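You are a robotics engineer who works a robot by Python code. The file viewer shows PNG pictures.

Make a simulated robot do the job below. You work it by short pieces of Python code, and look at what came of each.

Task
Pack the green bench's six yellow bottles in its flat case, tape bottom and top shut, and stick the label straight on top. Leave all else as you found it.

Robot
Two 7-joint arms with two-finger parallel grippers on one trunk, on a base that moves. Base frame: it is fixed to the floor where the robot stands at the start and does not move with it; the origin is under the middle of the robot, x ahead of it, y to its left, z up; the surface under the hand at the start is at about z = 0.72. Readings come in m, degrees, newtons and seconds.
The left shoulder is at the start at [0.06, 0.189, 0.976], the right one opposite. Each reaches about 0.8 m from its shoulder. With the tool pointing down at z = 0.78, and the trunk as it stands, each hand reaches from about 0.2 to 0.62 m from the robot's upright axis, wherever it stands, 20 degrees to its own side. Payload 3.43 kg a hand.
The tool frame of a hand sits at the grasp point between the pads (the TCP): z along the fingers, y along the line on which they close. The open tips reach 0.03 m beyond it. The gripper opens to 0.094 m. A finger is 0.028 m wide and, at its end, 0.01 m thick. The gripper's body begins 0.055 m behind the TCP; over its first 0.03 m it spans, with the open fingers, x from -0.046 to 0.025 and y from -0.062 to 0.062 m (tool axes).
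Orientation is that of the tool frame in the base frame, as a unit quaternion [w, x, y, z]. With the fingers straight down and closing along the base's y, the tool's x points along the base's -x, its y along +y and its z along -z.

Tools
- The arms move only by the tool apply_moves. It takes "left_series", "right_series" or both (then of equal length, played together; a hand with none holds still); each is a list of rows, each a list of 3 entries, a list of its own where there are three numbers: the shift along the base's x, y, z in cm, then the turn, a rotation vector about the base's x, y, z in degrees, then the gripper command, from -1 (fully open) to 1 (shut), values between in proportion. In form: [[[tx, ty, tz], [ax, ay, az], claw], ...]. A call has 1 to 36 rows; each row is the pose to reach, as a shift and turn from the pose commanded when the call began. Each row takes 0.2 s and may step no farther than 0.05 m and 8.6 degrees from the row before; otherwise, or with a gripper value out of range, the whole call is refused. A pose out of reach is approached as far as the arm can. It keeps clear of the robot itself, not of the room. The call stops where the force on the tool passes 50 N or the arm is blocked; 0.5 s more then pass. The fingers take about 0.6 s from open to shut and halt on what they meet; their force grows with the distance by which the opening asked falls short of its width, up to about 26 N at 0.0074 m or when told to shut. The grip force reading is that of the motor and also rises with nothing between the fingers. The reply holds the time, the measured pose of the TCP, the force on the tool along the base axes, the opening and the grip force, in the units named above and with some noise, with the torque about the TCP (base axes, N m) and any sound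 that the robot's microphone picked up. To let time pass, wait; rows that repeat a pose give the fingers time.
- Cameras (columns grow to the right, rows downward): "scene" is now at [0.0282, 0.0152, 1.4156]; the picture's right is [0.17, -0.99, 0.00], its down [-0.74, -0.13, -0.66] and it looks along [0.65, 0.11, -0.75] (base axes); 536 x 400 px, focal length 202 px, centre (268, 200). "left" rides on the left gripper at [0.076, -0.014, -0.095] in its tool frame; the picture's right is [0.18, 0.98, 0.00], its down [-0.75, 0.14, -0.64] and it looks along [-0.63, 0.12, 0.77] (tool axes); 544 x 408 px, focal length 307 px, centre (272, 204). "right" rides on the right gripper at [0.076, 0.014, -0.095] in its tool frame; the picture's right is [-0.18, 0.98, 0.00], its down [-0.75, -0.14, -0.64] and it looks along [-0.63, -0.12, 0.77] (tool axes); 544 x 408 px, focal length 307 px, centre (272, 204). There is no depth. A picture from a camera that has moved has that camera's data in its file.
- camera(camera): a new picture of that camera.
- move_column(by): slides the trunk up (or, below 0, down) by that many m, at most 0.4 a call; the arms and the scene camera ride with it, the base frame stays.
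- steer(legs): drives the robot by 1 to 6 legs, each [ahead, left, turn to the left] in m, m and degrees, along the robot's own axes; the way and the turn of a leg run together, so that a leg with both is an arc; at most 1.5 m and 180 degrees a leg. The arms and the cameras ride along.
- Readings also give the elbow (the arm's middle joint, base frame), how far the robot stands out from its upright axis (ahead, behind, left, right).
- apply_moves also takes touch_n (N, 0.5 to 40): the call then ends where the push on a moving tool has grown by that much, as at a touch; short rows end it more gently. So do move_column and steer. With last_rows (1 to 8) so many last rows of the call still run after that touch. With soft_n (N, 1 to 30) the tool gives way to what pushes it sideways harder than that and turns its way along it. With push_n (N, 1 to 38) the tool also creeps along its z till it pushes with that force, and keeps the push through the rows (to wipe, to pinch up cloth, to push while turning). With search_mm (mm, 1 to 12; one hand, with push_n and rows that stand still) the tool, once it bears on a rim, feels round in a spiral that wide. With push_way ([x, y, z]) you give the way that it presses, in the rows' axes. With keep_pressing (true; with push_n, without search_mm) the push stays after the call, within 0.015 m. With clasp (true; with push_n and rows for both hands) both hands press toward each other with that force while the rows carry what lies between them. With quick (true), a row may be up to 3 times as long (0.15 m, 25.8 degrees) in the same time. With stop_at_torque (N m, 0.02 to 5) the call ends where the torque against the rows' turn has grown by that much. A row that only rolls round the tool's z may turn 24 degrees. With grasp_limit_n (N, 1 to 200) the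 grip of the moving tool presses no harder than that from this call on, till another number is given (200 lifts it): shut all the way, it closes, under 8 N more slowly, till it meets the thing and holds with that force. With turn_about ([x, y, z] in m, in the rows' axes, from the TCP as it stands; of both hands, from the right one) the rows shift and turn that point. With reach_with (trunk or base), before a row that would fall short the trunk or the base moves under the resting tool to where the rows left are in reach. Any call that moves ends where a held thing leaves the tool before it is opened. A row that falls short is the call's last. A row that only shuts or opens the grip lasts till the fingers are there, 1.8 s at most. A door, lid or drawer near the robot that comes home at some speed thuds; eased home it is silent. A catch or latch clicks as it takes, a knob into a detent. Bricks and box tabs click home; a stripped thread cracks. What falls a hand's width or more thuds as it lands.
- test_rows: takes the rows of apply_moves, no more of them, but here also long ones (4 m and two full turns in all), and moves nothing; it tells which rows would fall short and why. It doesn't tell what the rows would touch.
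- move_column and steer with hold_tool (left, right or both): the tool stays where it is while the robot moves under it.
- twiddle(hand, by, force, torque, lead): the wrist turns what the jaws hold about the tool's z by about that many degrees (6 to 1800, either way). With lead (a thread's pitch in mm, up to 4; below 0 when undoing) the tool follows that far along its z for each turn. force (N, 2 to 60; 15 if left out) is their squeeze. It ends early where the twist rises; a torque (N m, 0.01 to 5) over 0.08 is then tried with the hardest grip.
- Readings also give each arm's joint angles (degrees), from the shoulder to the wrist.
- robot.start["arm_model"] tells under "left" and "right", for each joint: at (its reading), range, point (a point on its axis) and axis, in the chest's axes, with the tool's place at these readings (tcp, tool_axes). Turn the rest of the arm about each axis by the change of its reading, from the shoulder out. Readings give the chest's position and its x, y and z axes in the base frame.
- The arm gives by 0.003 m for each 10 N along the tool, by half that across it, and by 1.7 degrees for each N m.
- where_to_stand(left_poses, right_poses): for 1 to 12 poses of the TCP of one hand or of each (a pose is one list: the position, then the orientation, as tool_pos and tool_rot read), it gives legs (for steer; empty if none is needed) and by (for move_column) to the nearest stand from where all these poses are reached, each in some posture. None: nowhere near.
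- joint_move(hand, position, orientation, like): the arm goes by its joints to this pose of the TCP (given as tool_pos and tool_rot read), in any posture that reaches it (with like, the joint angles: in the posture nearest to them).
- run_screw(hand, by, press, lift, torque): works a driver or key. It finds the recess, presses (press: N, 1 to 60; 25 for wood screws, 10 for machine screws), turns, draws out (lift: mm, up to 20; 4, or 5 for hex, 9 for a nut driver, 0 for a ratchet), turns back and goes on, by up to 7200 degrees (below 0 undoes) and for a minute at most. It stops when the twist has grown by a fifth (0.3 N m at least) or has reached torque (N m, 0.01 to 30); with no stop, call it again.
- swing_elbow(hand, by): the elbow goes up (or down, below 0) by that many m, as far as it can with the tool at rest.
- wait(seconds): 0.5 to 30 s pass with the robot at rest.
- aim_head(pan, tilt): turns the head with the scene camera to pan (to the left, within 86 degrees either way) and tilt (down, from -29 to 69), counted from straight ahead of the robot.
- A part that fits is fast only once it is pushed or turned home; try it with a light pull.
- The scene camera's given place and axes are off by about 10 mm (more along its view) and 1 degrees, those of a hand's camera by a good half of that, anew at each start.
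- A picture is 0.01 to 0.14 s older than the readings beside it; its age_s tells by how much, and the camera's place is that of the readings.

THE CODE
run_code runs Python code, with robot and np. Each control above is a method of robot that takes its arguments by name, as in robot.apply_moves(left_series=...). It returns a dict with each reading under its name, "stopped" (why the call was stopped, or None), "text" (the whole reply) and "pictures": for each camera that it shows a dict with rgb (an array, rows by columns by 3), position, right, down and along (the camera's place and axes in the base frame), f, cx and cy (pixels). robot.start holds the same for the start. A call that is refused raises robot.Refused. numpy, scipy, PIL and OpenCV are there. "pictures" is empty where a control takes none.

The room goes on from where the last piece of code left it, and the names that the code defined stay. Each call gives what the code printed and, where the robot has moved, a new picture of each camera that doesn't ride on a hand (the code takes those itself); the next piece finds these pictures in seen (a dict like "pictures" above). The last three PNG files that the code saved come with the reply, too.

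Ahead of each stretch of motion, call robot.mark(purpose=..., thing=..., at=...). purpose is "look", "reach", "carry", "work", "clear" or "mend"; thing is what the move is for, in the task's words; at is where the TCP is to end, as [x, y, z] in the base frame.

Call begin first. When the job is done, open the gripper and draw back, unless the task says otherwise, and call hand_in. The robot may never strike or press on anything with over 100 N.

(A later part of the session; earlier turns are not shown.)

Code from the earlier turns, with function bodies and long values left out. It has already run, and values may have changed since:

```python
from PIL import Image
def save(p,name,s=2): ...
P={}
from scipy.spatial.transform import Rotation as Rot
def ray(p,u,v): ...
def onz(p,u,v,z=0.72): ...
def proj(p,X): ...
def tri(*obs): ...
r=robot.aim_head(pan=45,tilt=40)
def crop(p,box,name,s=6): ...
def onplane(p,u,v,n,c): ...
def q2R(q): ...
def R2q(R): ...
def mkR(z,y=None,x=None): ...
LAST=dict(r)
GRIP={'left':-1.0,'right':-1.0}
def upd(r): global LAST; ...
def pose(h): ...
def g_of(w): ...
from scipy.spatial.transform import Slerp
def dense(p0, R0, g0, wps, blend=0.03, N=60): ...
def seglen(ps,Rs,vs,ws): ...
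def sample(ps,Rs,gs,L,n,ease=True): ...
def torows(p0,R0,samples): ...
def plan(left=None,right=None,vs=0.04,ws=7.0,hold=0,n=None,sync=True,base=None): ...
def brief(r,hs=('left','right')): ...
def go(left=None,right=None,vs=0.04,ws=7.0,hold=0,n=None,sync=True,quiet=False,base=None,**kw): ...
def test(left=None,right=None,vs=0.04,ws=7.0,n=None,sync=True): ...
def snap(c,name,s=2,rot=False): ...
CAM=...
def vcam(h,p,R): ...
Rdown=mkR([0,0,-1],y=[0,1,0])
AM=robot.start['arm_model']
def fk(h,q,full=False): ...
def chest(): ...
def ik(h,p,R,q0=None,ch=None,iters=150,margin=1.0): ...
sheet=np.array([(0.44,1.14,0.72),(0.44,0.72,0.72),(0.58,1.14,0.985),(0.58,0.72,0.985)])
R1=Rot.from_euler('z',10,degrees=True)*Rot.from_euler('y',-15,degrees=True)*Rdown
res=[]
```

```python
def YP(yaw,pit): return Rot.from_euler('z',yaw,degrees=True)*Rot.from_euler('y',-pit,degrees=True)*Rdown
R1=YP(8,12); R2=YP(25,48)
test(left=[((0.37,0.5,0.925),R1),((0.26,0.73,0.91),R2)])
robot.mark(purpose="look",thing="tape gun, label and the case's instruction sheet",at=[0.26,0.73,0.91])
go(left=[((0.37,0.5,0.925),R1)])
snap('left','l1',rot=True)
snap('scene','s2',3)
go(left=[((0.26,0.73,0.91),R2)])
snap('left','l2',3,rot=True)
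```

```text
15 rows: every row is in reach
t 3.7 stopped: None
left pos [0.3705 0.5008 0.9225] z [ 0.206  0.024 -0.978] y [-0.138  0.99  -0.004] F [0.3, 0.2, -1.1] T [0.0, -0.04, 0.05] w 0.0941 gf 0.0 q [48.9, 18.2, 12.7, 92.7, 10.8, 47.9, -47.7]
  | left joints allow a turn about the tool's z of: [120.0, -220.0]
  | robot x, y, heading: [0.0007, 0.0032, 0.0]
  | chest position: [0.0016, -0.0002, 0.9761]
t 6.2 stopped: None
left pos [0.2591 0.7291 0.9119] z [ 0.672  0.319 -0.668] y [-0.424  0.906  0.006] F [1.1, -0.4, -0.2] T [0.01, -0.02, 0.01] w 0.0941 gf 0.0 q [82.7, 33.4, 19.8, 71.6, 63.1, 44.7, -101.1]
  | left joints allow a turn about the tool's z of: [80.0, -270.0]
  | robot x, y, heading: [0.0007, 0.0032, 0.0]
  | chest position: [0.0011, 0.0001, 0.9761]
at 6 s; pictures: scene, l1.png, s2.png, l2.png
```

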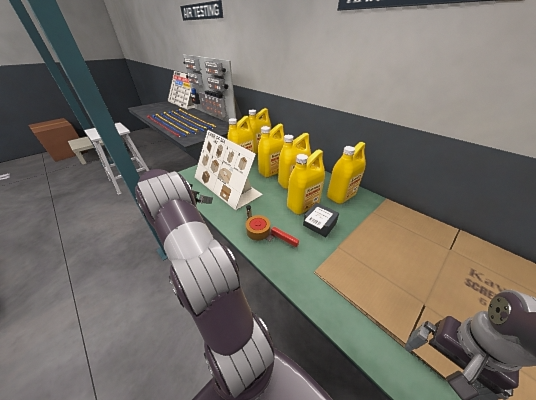

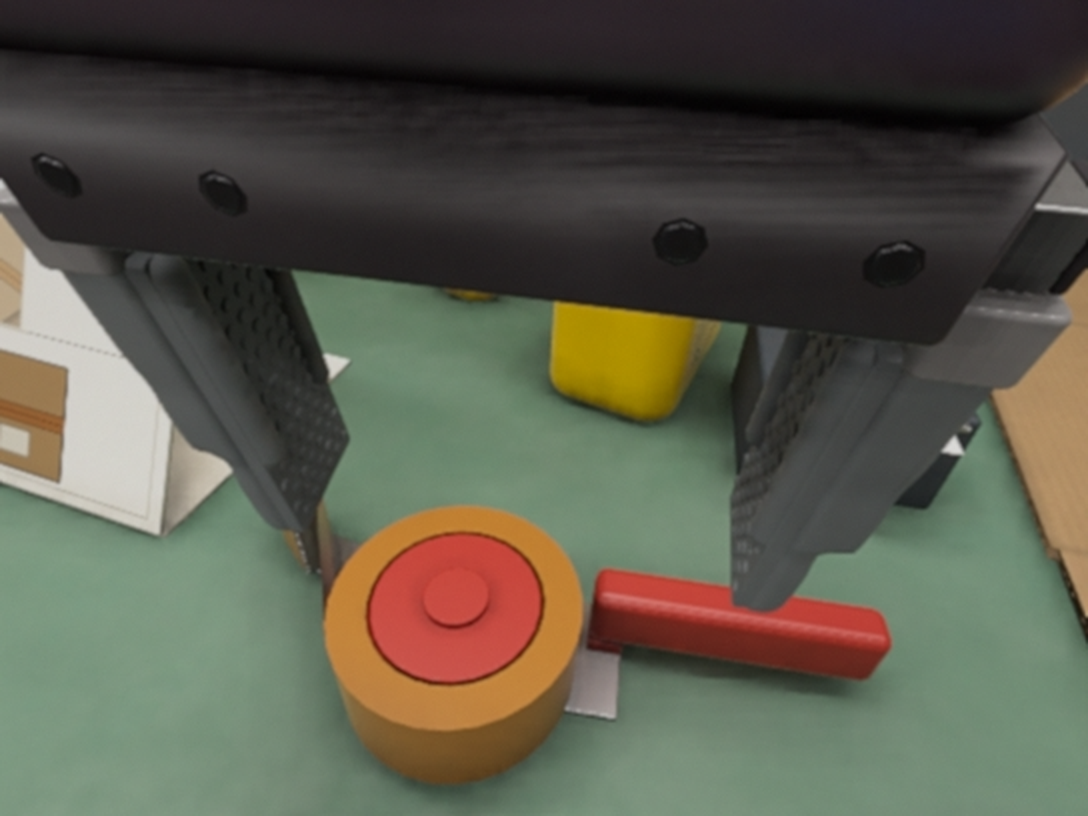

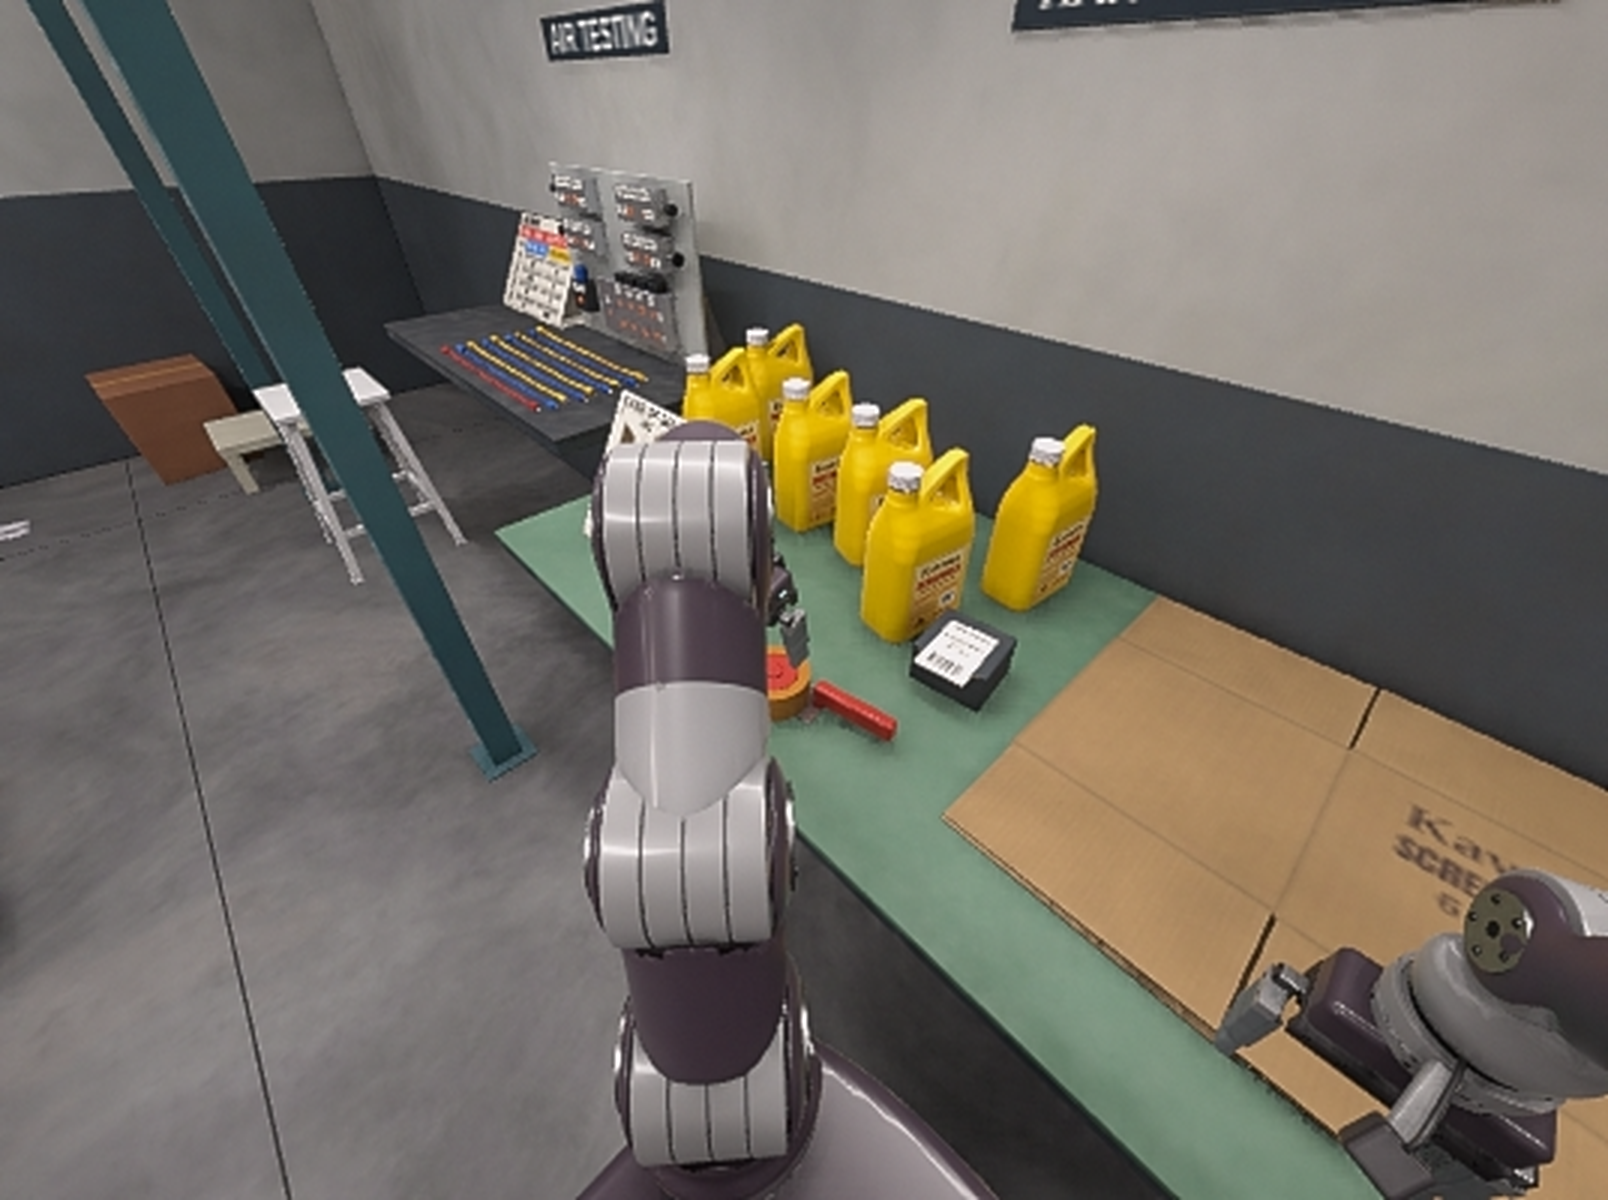

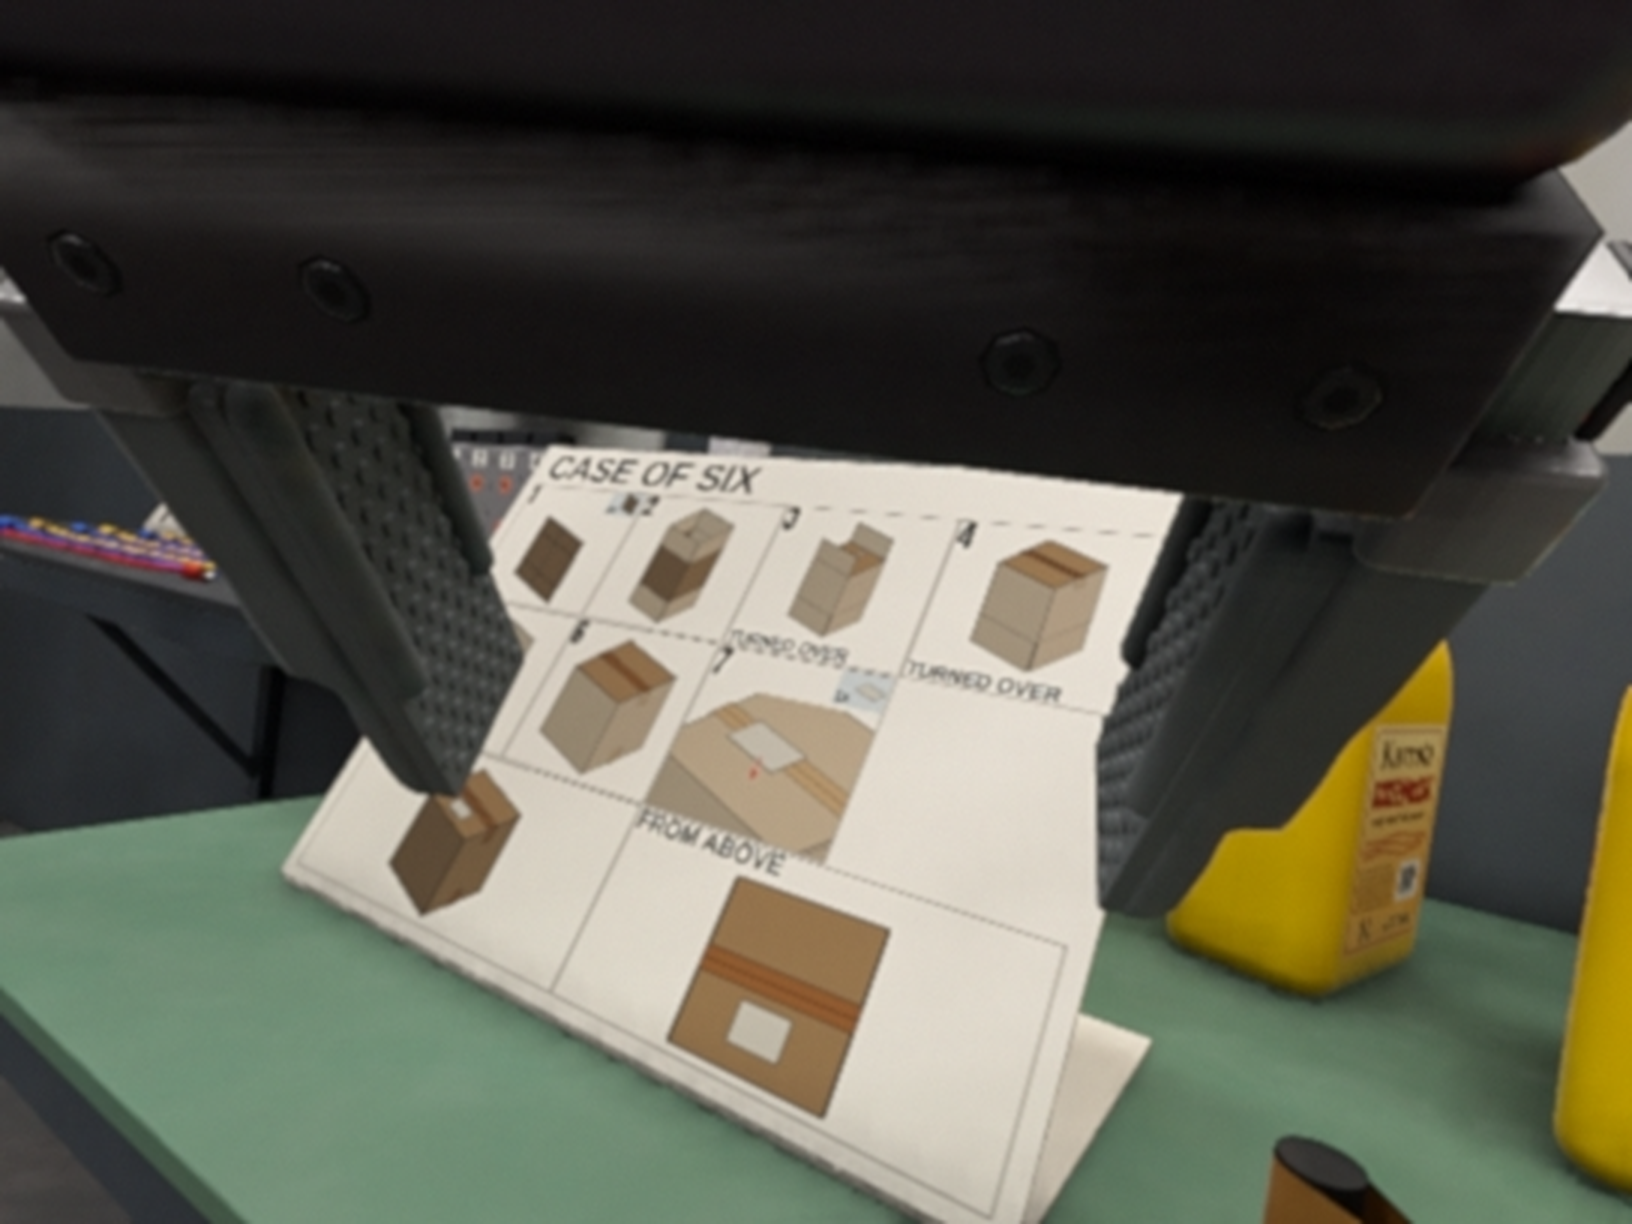

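```python
import cv2
def avg(c,name,n=6):
    ps=[robot.camera(camera=c)['pictures'][c] for _ in range(n)]
    p=dict(ps[-1]); p['rgb']=np.mean([q['rgb'].astype(float) for q in ps],0).round().astype(np.uint8)
    for k in ('position','right','down','along'): p[k]=np.mean([q[k] for q in ps],0)
    P[name]=p; return p
avg('left','l2'); avg('scene','s3')
def rectify(p,O,U,V,su,sv,res=0.0004,name=None):
    # O top-left; U,V unit vectors
    O,U,V=map(lambda a:np.array(a,float),(O,U,V))
    uu,vv=np.meshgrid(np.arange(0,su,res),np.arange(0,sv,res))
    X=O+uu[...,None]*U+vv[...,None]*V-p['position']
    a=X@p['along']; mx=p['cx']+p['f']*(X@p['right'])/a-0.5; my=p['cy']+p['f']*(X@p['down'])/a-0.5
    im=cv2.remap(p['rgb'],mx.astype(np.float32),my.astype(np.float32),cv2.INTER_CUBIC)
    if name: Image.fromarray(im).save(name)
    return im
V=np.array([-0.14,0,-0.265]);V/=np.linalg.norm(V)
rectify(P['l2'],(0.6,1.17,1.02),(0,-1,0),V,0.48,0.37,0.0003,'a.png')
crop(P['s3'],(185,100,385,260),'b.png',8)
print(P['l2']['position'],P['l1']['position'])
```

```text
[0.1559 0.6641 0.9183] [0.2772 0.4729 0.9989]
at 6 s; pictures: a.png, b.png
```

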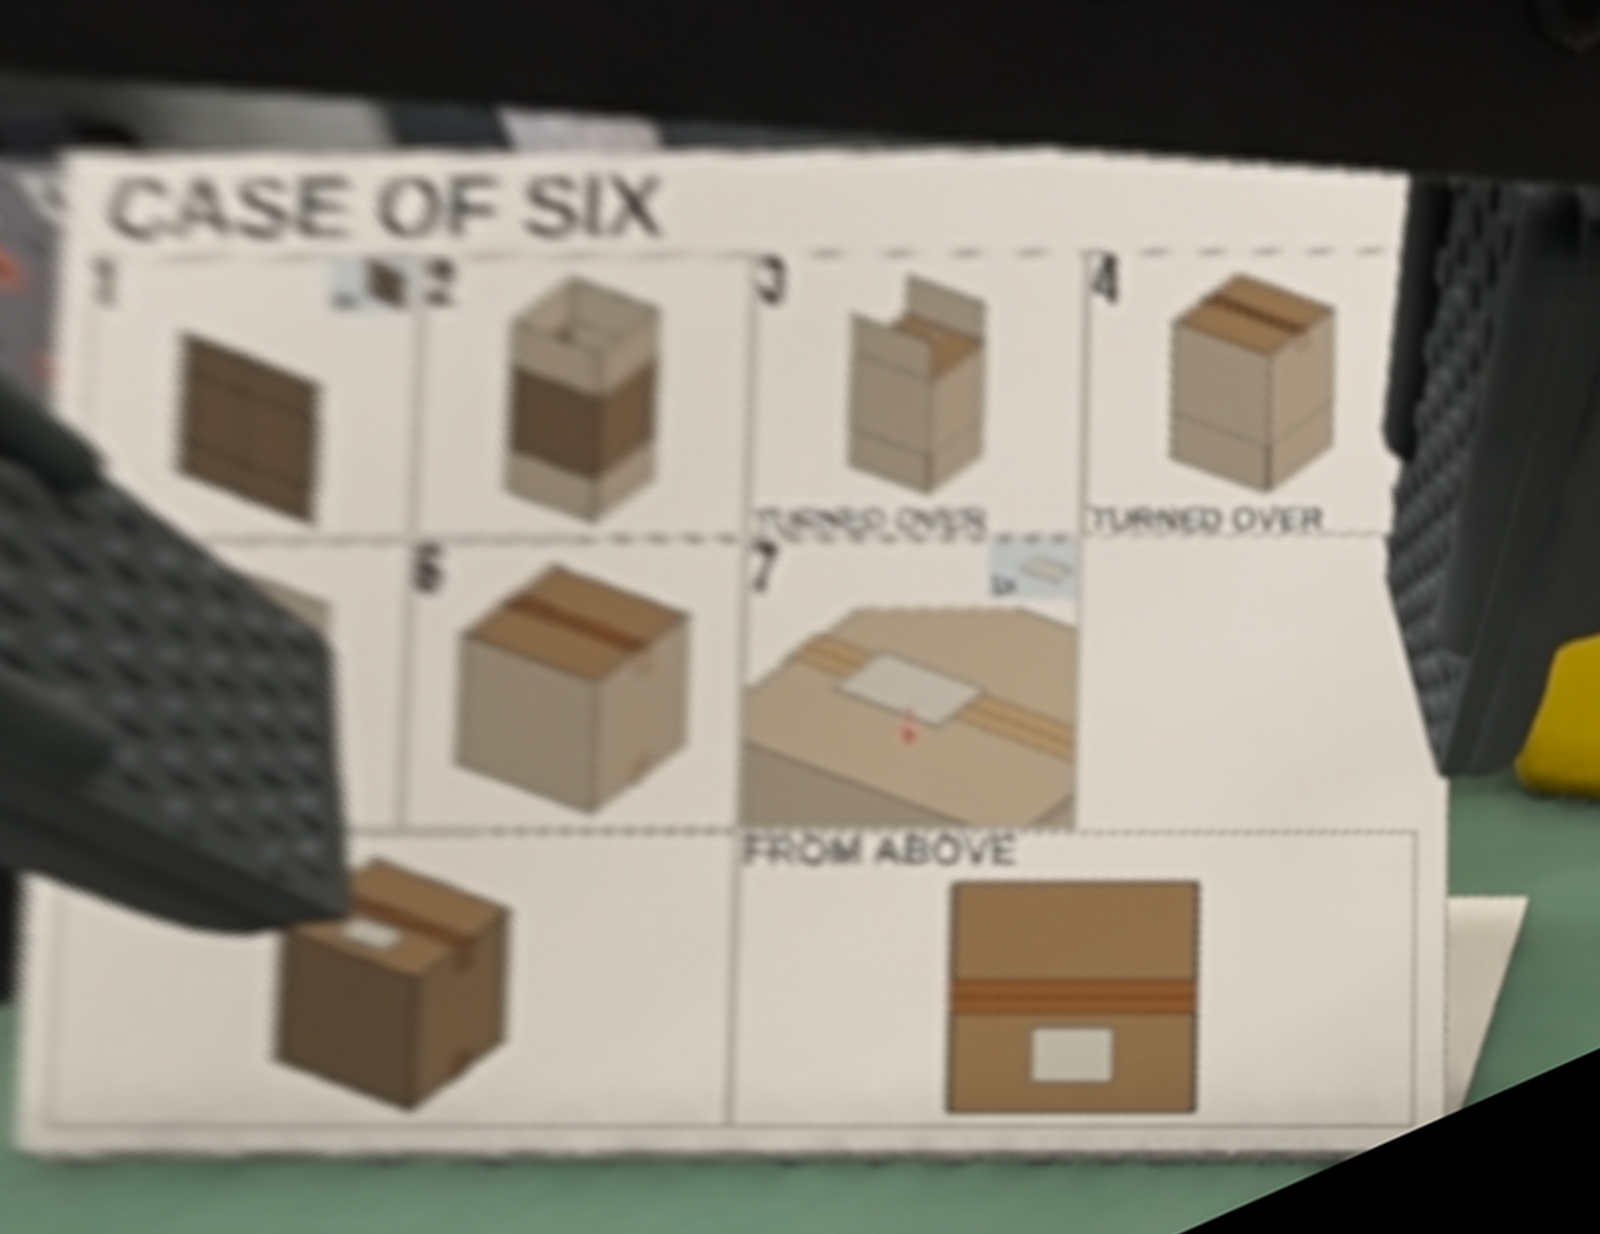

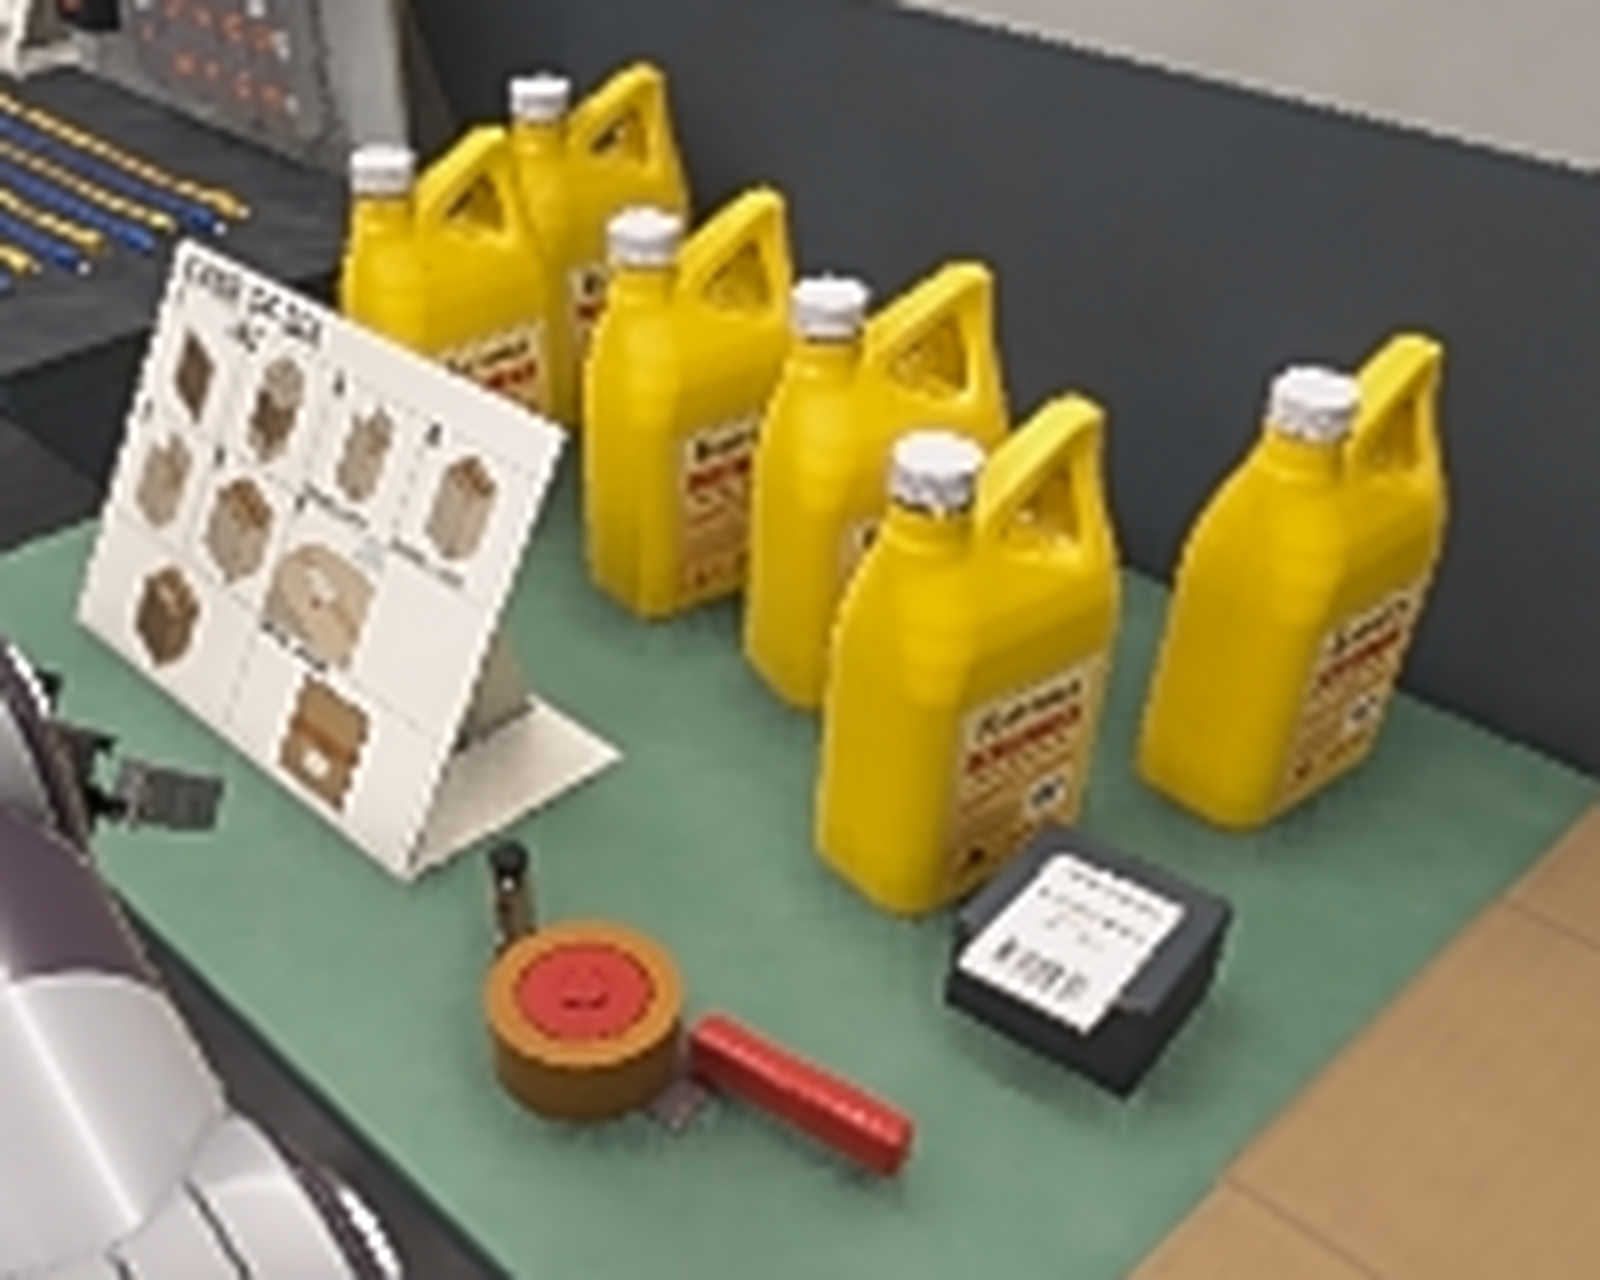

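```python
avg('right','r0')
crop(P['s3'],(238,195,345,255),'a.png',14)
# near edge of the case from both hand cameras
def enh(p,box,name,s=6,rot=False,gam=1.0):
    a=(255*(p['rgb']/255.)**gam).astype(np.uint8)
    im=Image.fromarray(a).crop(box); im=im.resize((im.width*s,im.height*s),Image.BICUBIC)
    if rot: im=im.rotate(180)
    im.save(name)
enh(P['r0'],(220,110,380,270),'b.png',8)
enh(P['l1'],(200,20,420,180),'c.png',7,rot=True,gam=0.7)
L0,R0,S0,S3=P['left0'],P['r0'],P['scene0'],P['s3']
print('near-left corner',tri((L0,335.5,119),(S0,683/3,700/3),(S3,945/3,818/3)))
print('slot near, left flap corner',tri((L0,10,61),(R0,301,156.5)))
print('slot near, right flap corner',tri((L0,2,54),(R0,294.5,154.5)))
print('slot root',tri((L0,49.5,191),(R0,309,252),(S0,937/3,638/3),(S3,1272/3,915/3)))
print('left crease near',tri((L0,299.5,226.5),(R0,542.5,226.5),(S0,708/3,623/3),(S3,1015/3,743/3)))
print('left crease far',tri((R0,480,339),(S0,770/3,480/3),(S3,1119/3,636/3)))
print('far-left',tri((R0,461.5,371.5),(S0,789/3,430/3),(S3,1158/3,598/3)))
print('near right',tri((R0,7.5,192),(S0,1236/3,797/3)))
```

```text
near-left corner (array([0.4149, 0.2369, 0.7478]), [array([-4.9, -5.1]), array([ 0.5, -0.3]), array([-1.3, -1.9])])
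slot near, left flap corner (array([ 0.436 , -0.0822,  0.7233]), [array([-1.7,  5.5]), array([ 0.5, -5.1])])
slot near, right flap corner (array([ 0.4318, -0.0888,  0.7224]), [array([-1.9,  6.4]), array([ 0.6, -5.9])])
slot root (array([ 0.5932, -0.0884,  0.7231]), [array([-3.3, -0.3]), array([ 1.6, -5.8]), array([ 1.3, -0.5]), array([-0.9, -2.2])])
left crease near (array([0.605 , 0.2464, 0.7059]), [array([-5.7, -3.9]), array([ 10.4, -14.1]), array([ 3.8, -4.9]), array([-2.4, -1.1])])
left crease far (array([0.9189, 0.2231, 0.7213]), [array([ 3.5, -3.8]), array([ 1.6, -0.8]), array([ 0. , -0.3])])
far-left (array([1.0707, 0.2161, 0.7248]), [array([ 3. , -2.6]), array([1.4, 0.2]), array([ 0.3, -1. ])])
near right (array([ 0.4161, -0.4376,  0.7263]), [array([-2.1, -6. ]), array([-0. , -2.2])])
at 6 s; pictures: a.png, b.png, c.png
```

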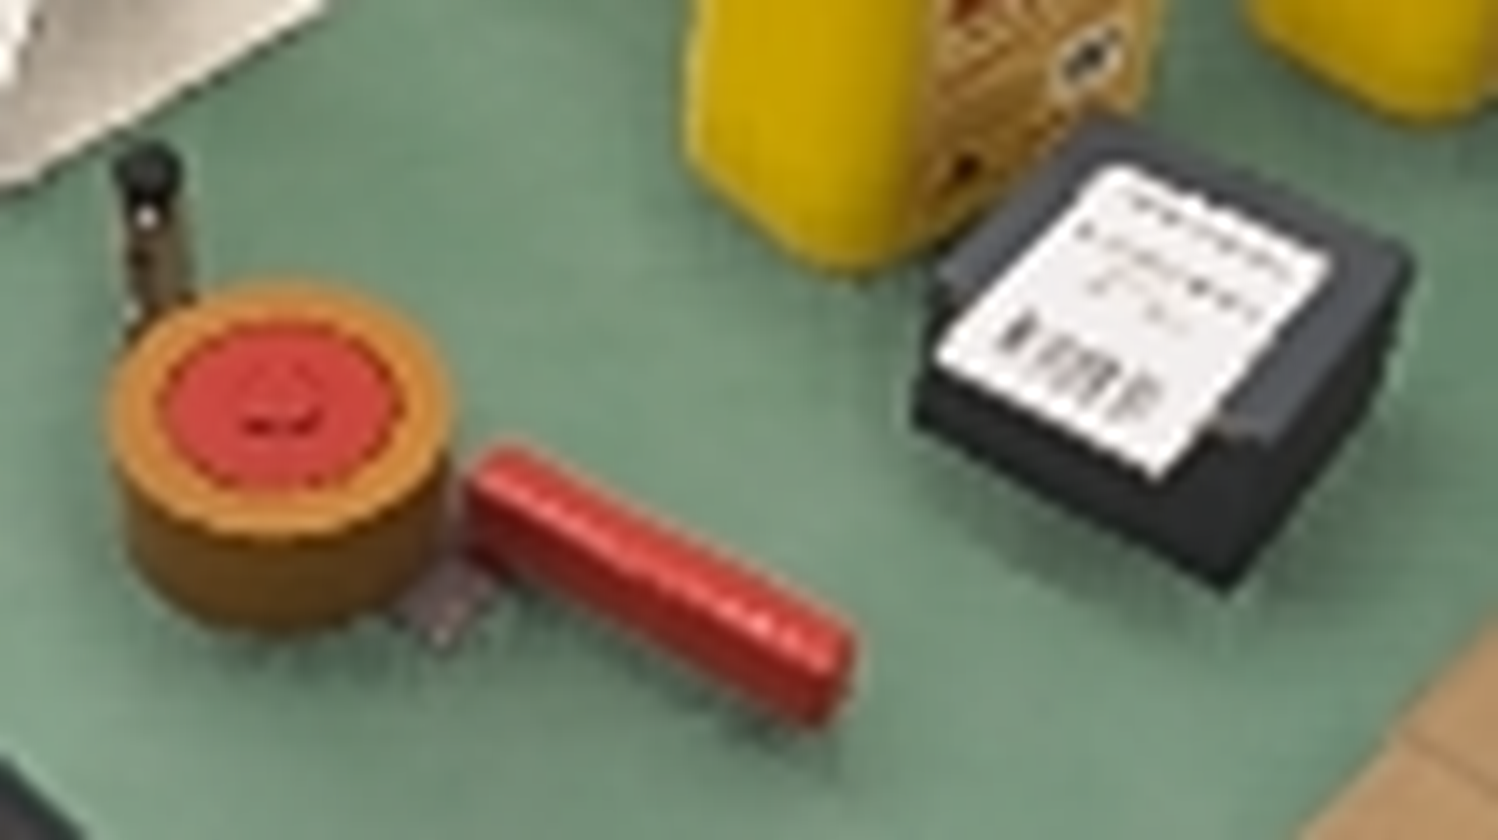

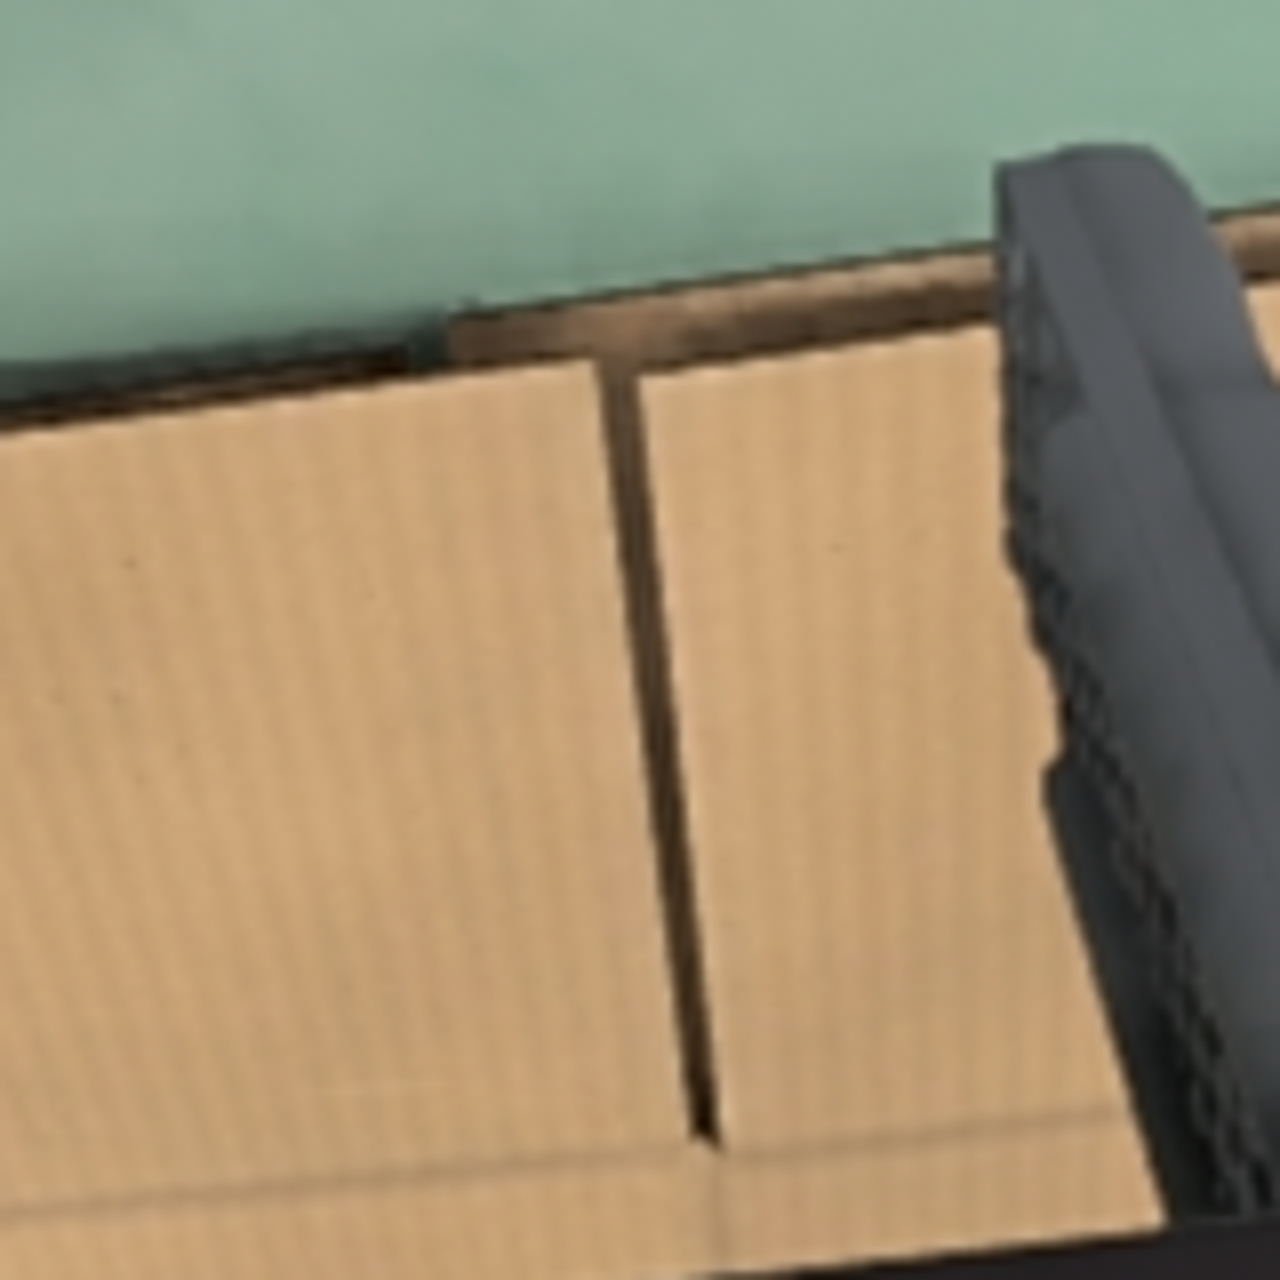

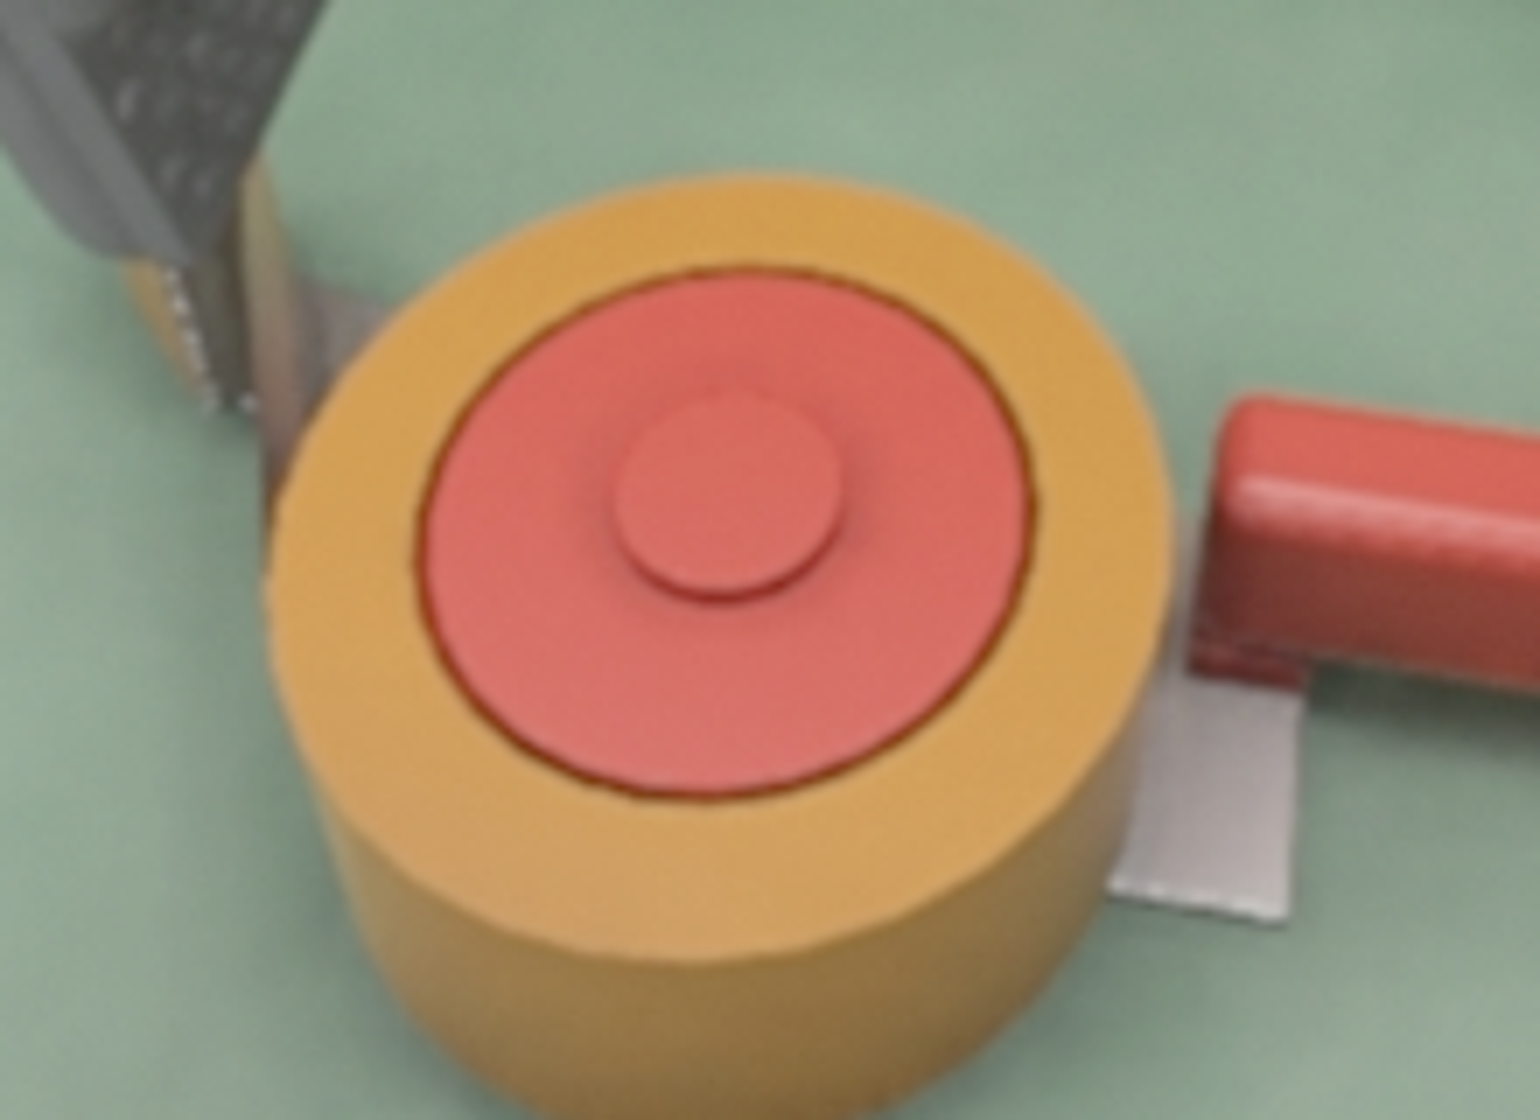

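```python
L1,L2=P['l1'],P['l2']
def unrot(u,v,s): return 544-u/s,408-v/s
print('hub',tri((L1,*unrot(456,596,2)),(S3,238+280/14,195+395/14)))
print('roller top',tri((L2,*unrot(1320,1165,3)),(S3,238+148/14,195+168/14)))
print('handle end top',tri((L1,*unrot(884,625,2)),(S3,238+845/14,195+640/14)))
print('plate corner',tri((L1,*unrot(616,718,2)),(S3,238+445/14,195+648/14)))
print('sheet BR',tri((L1,*unrot(161,533,2)),(S3,185+408/8,100+880/8)))
print('sheet foot',tri((L1,*unrot(350,360,2)),(S3,185+622/8,100+755/8),(L2,*unrot(1151,1041,3))))
print('sheet TR',onplane(S3,185+568/8,100+432/8,[1,0,0],0.58))
for yaw,pit,pp in [(20,10,(0.42,0.63,0.87)),(15,12,(0.42,0.63,0.87)),(15,15,(0.43,0.63,0.86))]:
    R=YP(yaw,pit); vc=vcam('left',pp,R); print(vc['position'],[proj(vc,s).round() for s in [(0.5,0.68,0.77),(0.45,0.56,0.78),(0.47,0.68,0.72)]],ik('left',pp,R))
```

```text
hub (array([0.4272, 0.5536, 0.7551]), [array([-0.4,  0.8]), array([-0.1,  0.1])])
roller top (array([0.4633, 0.6595, 0.7673]), [array([-1.1, -2.5]), array([-0. , -0.4])])
handle end top (array([0.4826, 0.3631, 0.7505]), [array([-0. ,  0.1]), array([-0.,  0.])])
plate corner (array([0.4214, 0.4711, 0.7051]), [array([-0. , -0.1]), array([ 0., -0.])])
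sheet BR (array([0.3482, 0.5965, 0.865 ]), [array([-2.7, -4.1]), array([-0.1, -0.6])])
sheet foot (array([0.6245, 0.7343, 0.7152]), [array([-3.2, -0.1]), array([-0.8, -0.5]), array([ 0.1, -1.3])])
sheet TR [0.58   0.721  0.9851]
[0.339  0.5856 0.9504] [array([278., 185.]), array([144.,  67.]), array([297., 124.])] (array([ 52.6928,  56.5135, -12.3181,  71.399 ,   6.4696,  54.    ,
       -35.9266]), np.float64(0.005636500861635578), np.float64(2.087104956693369))
[0.3327 0.5921 0.9471] [array([289., 179.]), array([146.,  73.]), array([305., 116.])] (array([ 53.4284,  56.6109, -12.3181,  71.1761,   9.0104,  54.    ,
       -42.9755]), np.float64(0.0036724690366024453), np.float64(1.3621460292537633))
[0.339  0.5911 0.9321] [array([296., 172.]), array([142.,  59.]), array([314., 105.])] (array([ 53.314 ,  50.8877,   3.7769,  60.0472,  11.3621,  53.9075,
       -44.1172]), np.float64(2.3031319538094176e-05), np.float64(0.005359836162115291))
at 6 s; pictures: none, as the robot has not moved
```

```python
robot.mark(purpose="look",thing="tape gun",at=[0.42,0.62,0.865])
go(left=[((0.33,0.66,0.89),YP(20,32)),((0.42,0.62,0.865),YP(15,17))])
avg('left','l3'); enh(P['l3'],(0,0,544,260),'a.png',3,rot=True,gam=0.8); enh(P['l3'],(220,60,380,220),'b.png',8,rot=True,gam=0.6)
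```

```text
t 8.0 stopped: None
left pos [0.4203 0.6196 0.8653] z [ 0.285  0.077 -0.955] y [-0.266  0.964 -0.002] F [-0.5, 0.7, 0.7] T [0.02, 0.04, -0.02] w 0.0941 gf 0.1 q [54.0, 44.3, 8.1, 65.7, 14.2, 49.2, -46.6]
  | left joints allow a turn about the tool's z of: [120.0, -220.0]
  | robot x, y, heading: [0.0007, 0.0032, 0.0]
  | chest position: [0.0015, -0.0001, 0.9761]
at 8 s; pictures: scene, a.png, b.png
```

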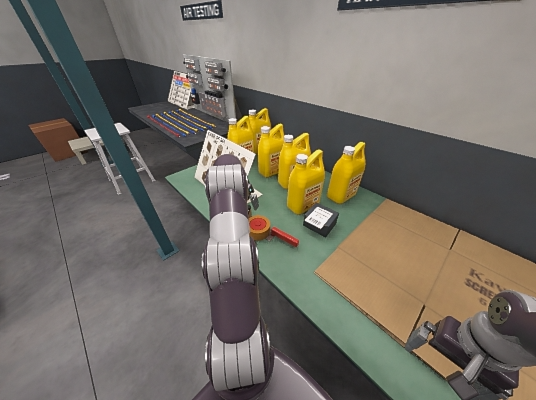

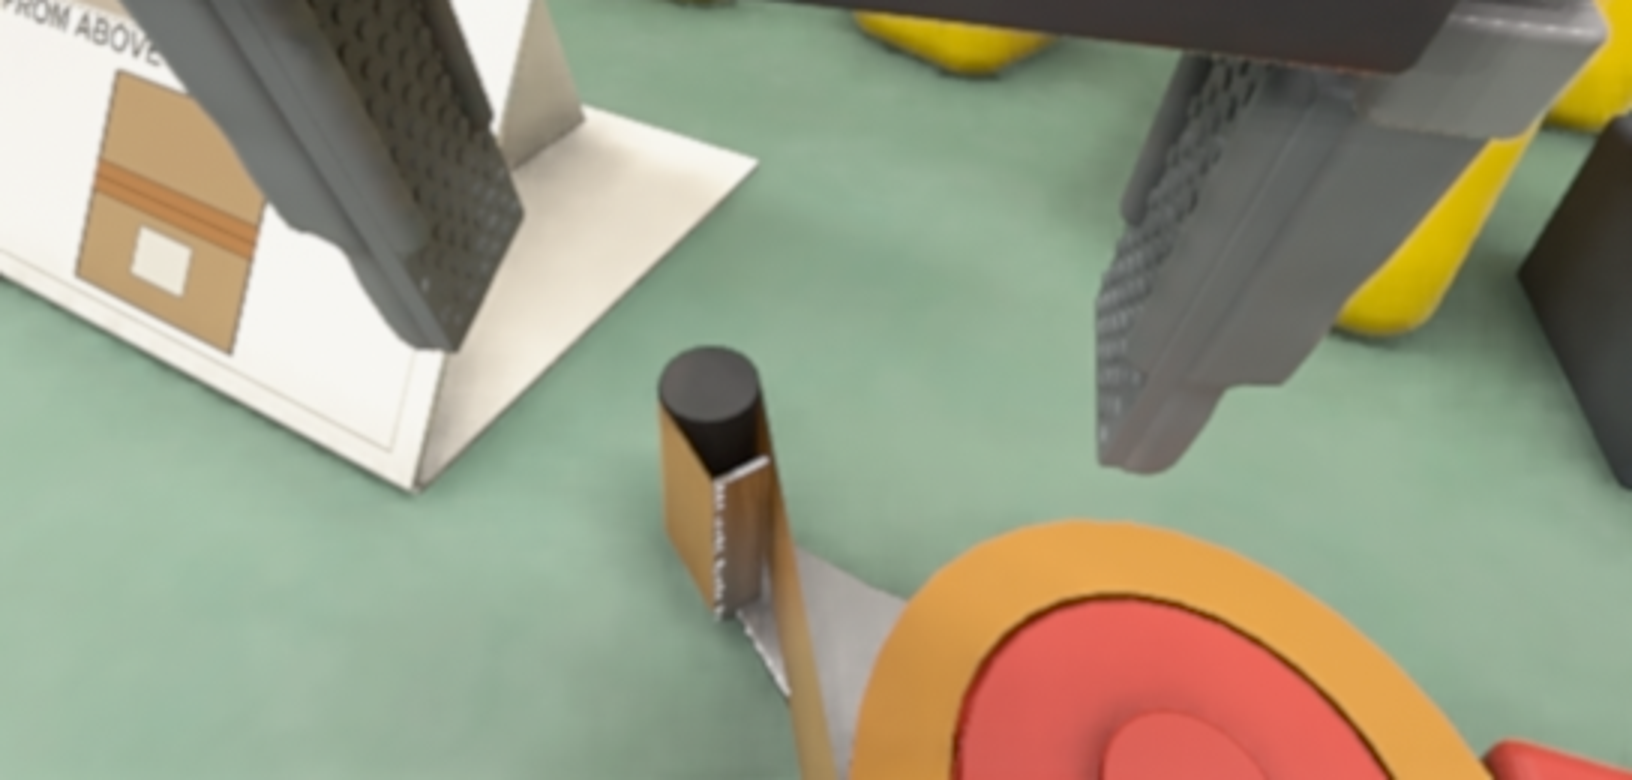

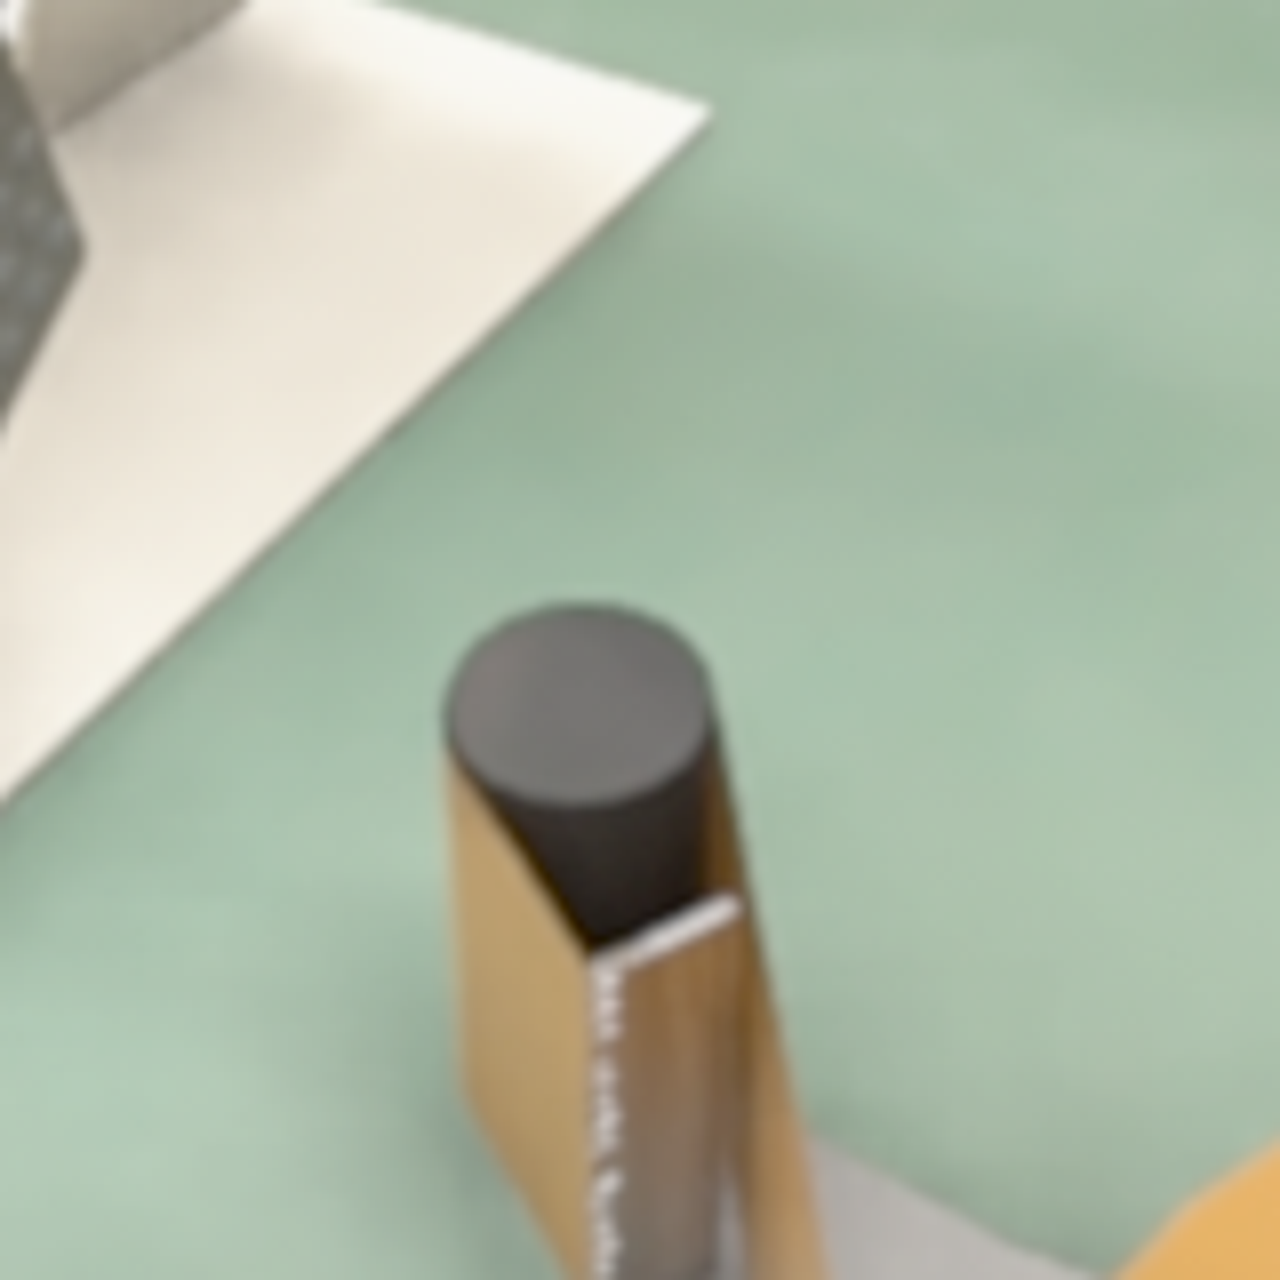

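```python
L3=P['l3']
def u3(u,v): return 544-u/3,260-v/3
print('roller top',tri((L2,*unrot(1320,1165,3)),(S3,238+148/14,195+168/14),(L3,*u3(710,384))))
print('hub',tri((L1,*unrot(456,596,2)),(S3,238+280/14,195+395/14),(L3,*u3(1187,772))))
print('sheet foot',tri((L1,*unrot(350,360,2)),(S3,185+622/8,100+755/8),(L2,*unrot(1151,1041,3)),(L3,*u3(759,160))))
print('sheet BR',tri((L1,*unrot(161,533,2)),(S3,185+408/8,100+880/8),(L3,*u3(415,490))))
print('sheet pic corner',tri((L2,*unrot(824,1118,3)),(L3,*u3(231,353))))
print('sheet pic corner',tri((L2,*unrot(667,1040,3)),(L3,*u3(76,273))))
for z in (0.76,):
    a=rectify(L3,(0.55,0.72,z),(0,-1,0),(-1,0,0),0.40,0.22,0.00025)
    b=rectify(L1,(0.55,0.72,z),(0,-1,0),(-1,0,0),0.40,0.22,0.00025)
    Image.fromarray(a).save('a.png'); Image.fromarray(b).save('b.png')
```

```text
roller top (array([0.4614, 0.6605, 0.7678]), [array([ 0.3, -2.5]), array([-0.5, -0.4]), array([-4.1,  0.8])])
hub (array([0.4218, 0.548 , 0.7655]), [array([-3. ,  1.1]), array([-0.2, -0.2]), array([ 2.8, -2.7])])
sheet foot (array([0.6246, 0.7354, 0.7152]), [array([-2.7,  0.1]), array([-0.9, -0.6]), array([ 0.8, -1. ]), array([-1.9, -0.8])])
sheet BR (array([0.4287, 0.732 , 0.7219]), [array([-3.4, -0.2]), array([-1.3, -0.3]), array([-4.7,  0.8])])
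sheet pic corner (array([0.4295, 0.8041, 0.7358]), [array([0.2, 0.6]), array([-0.3, -0.6])])
sheet pic corner (array([0.4301, 0.8755, 0.7354]), [array([0.1, 0.8]), array([-0.4, -0.9])])
at 8 s; pictures: a.png, b.png
```

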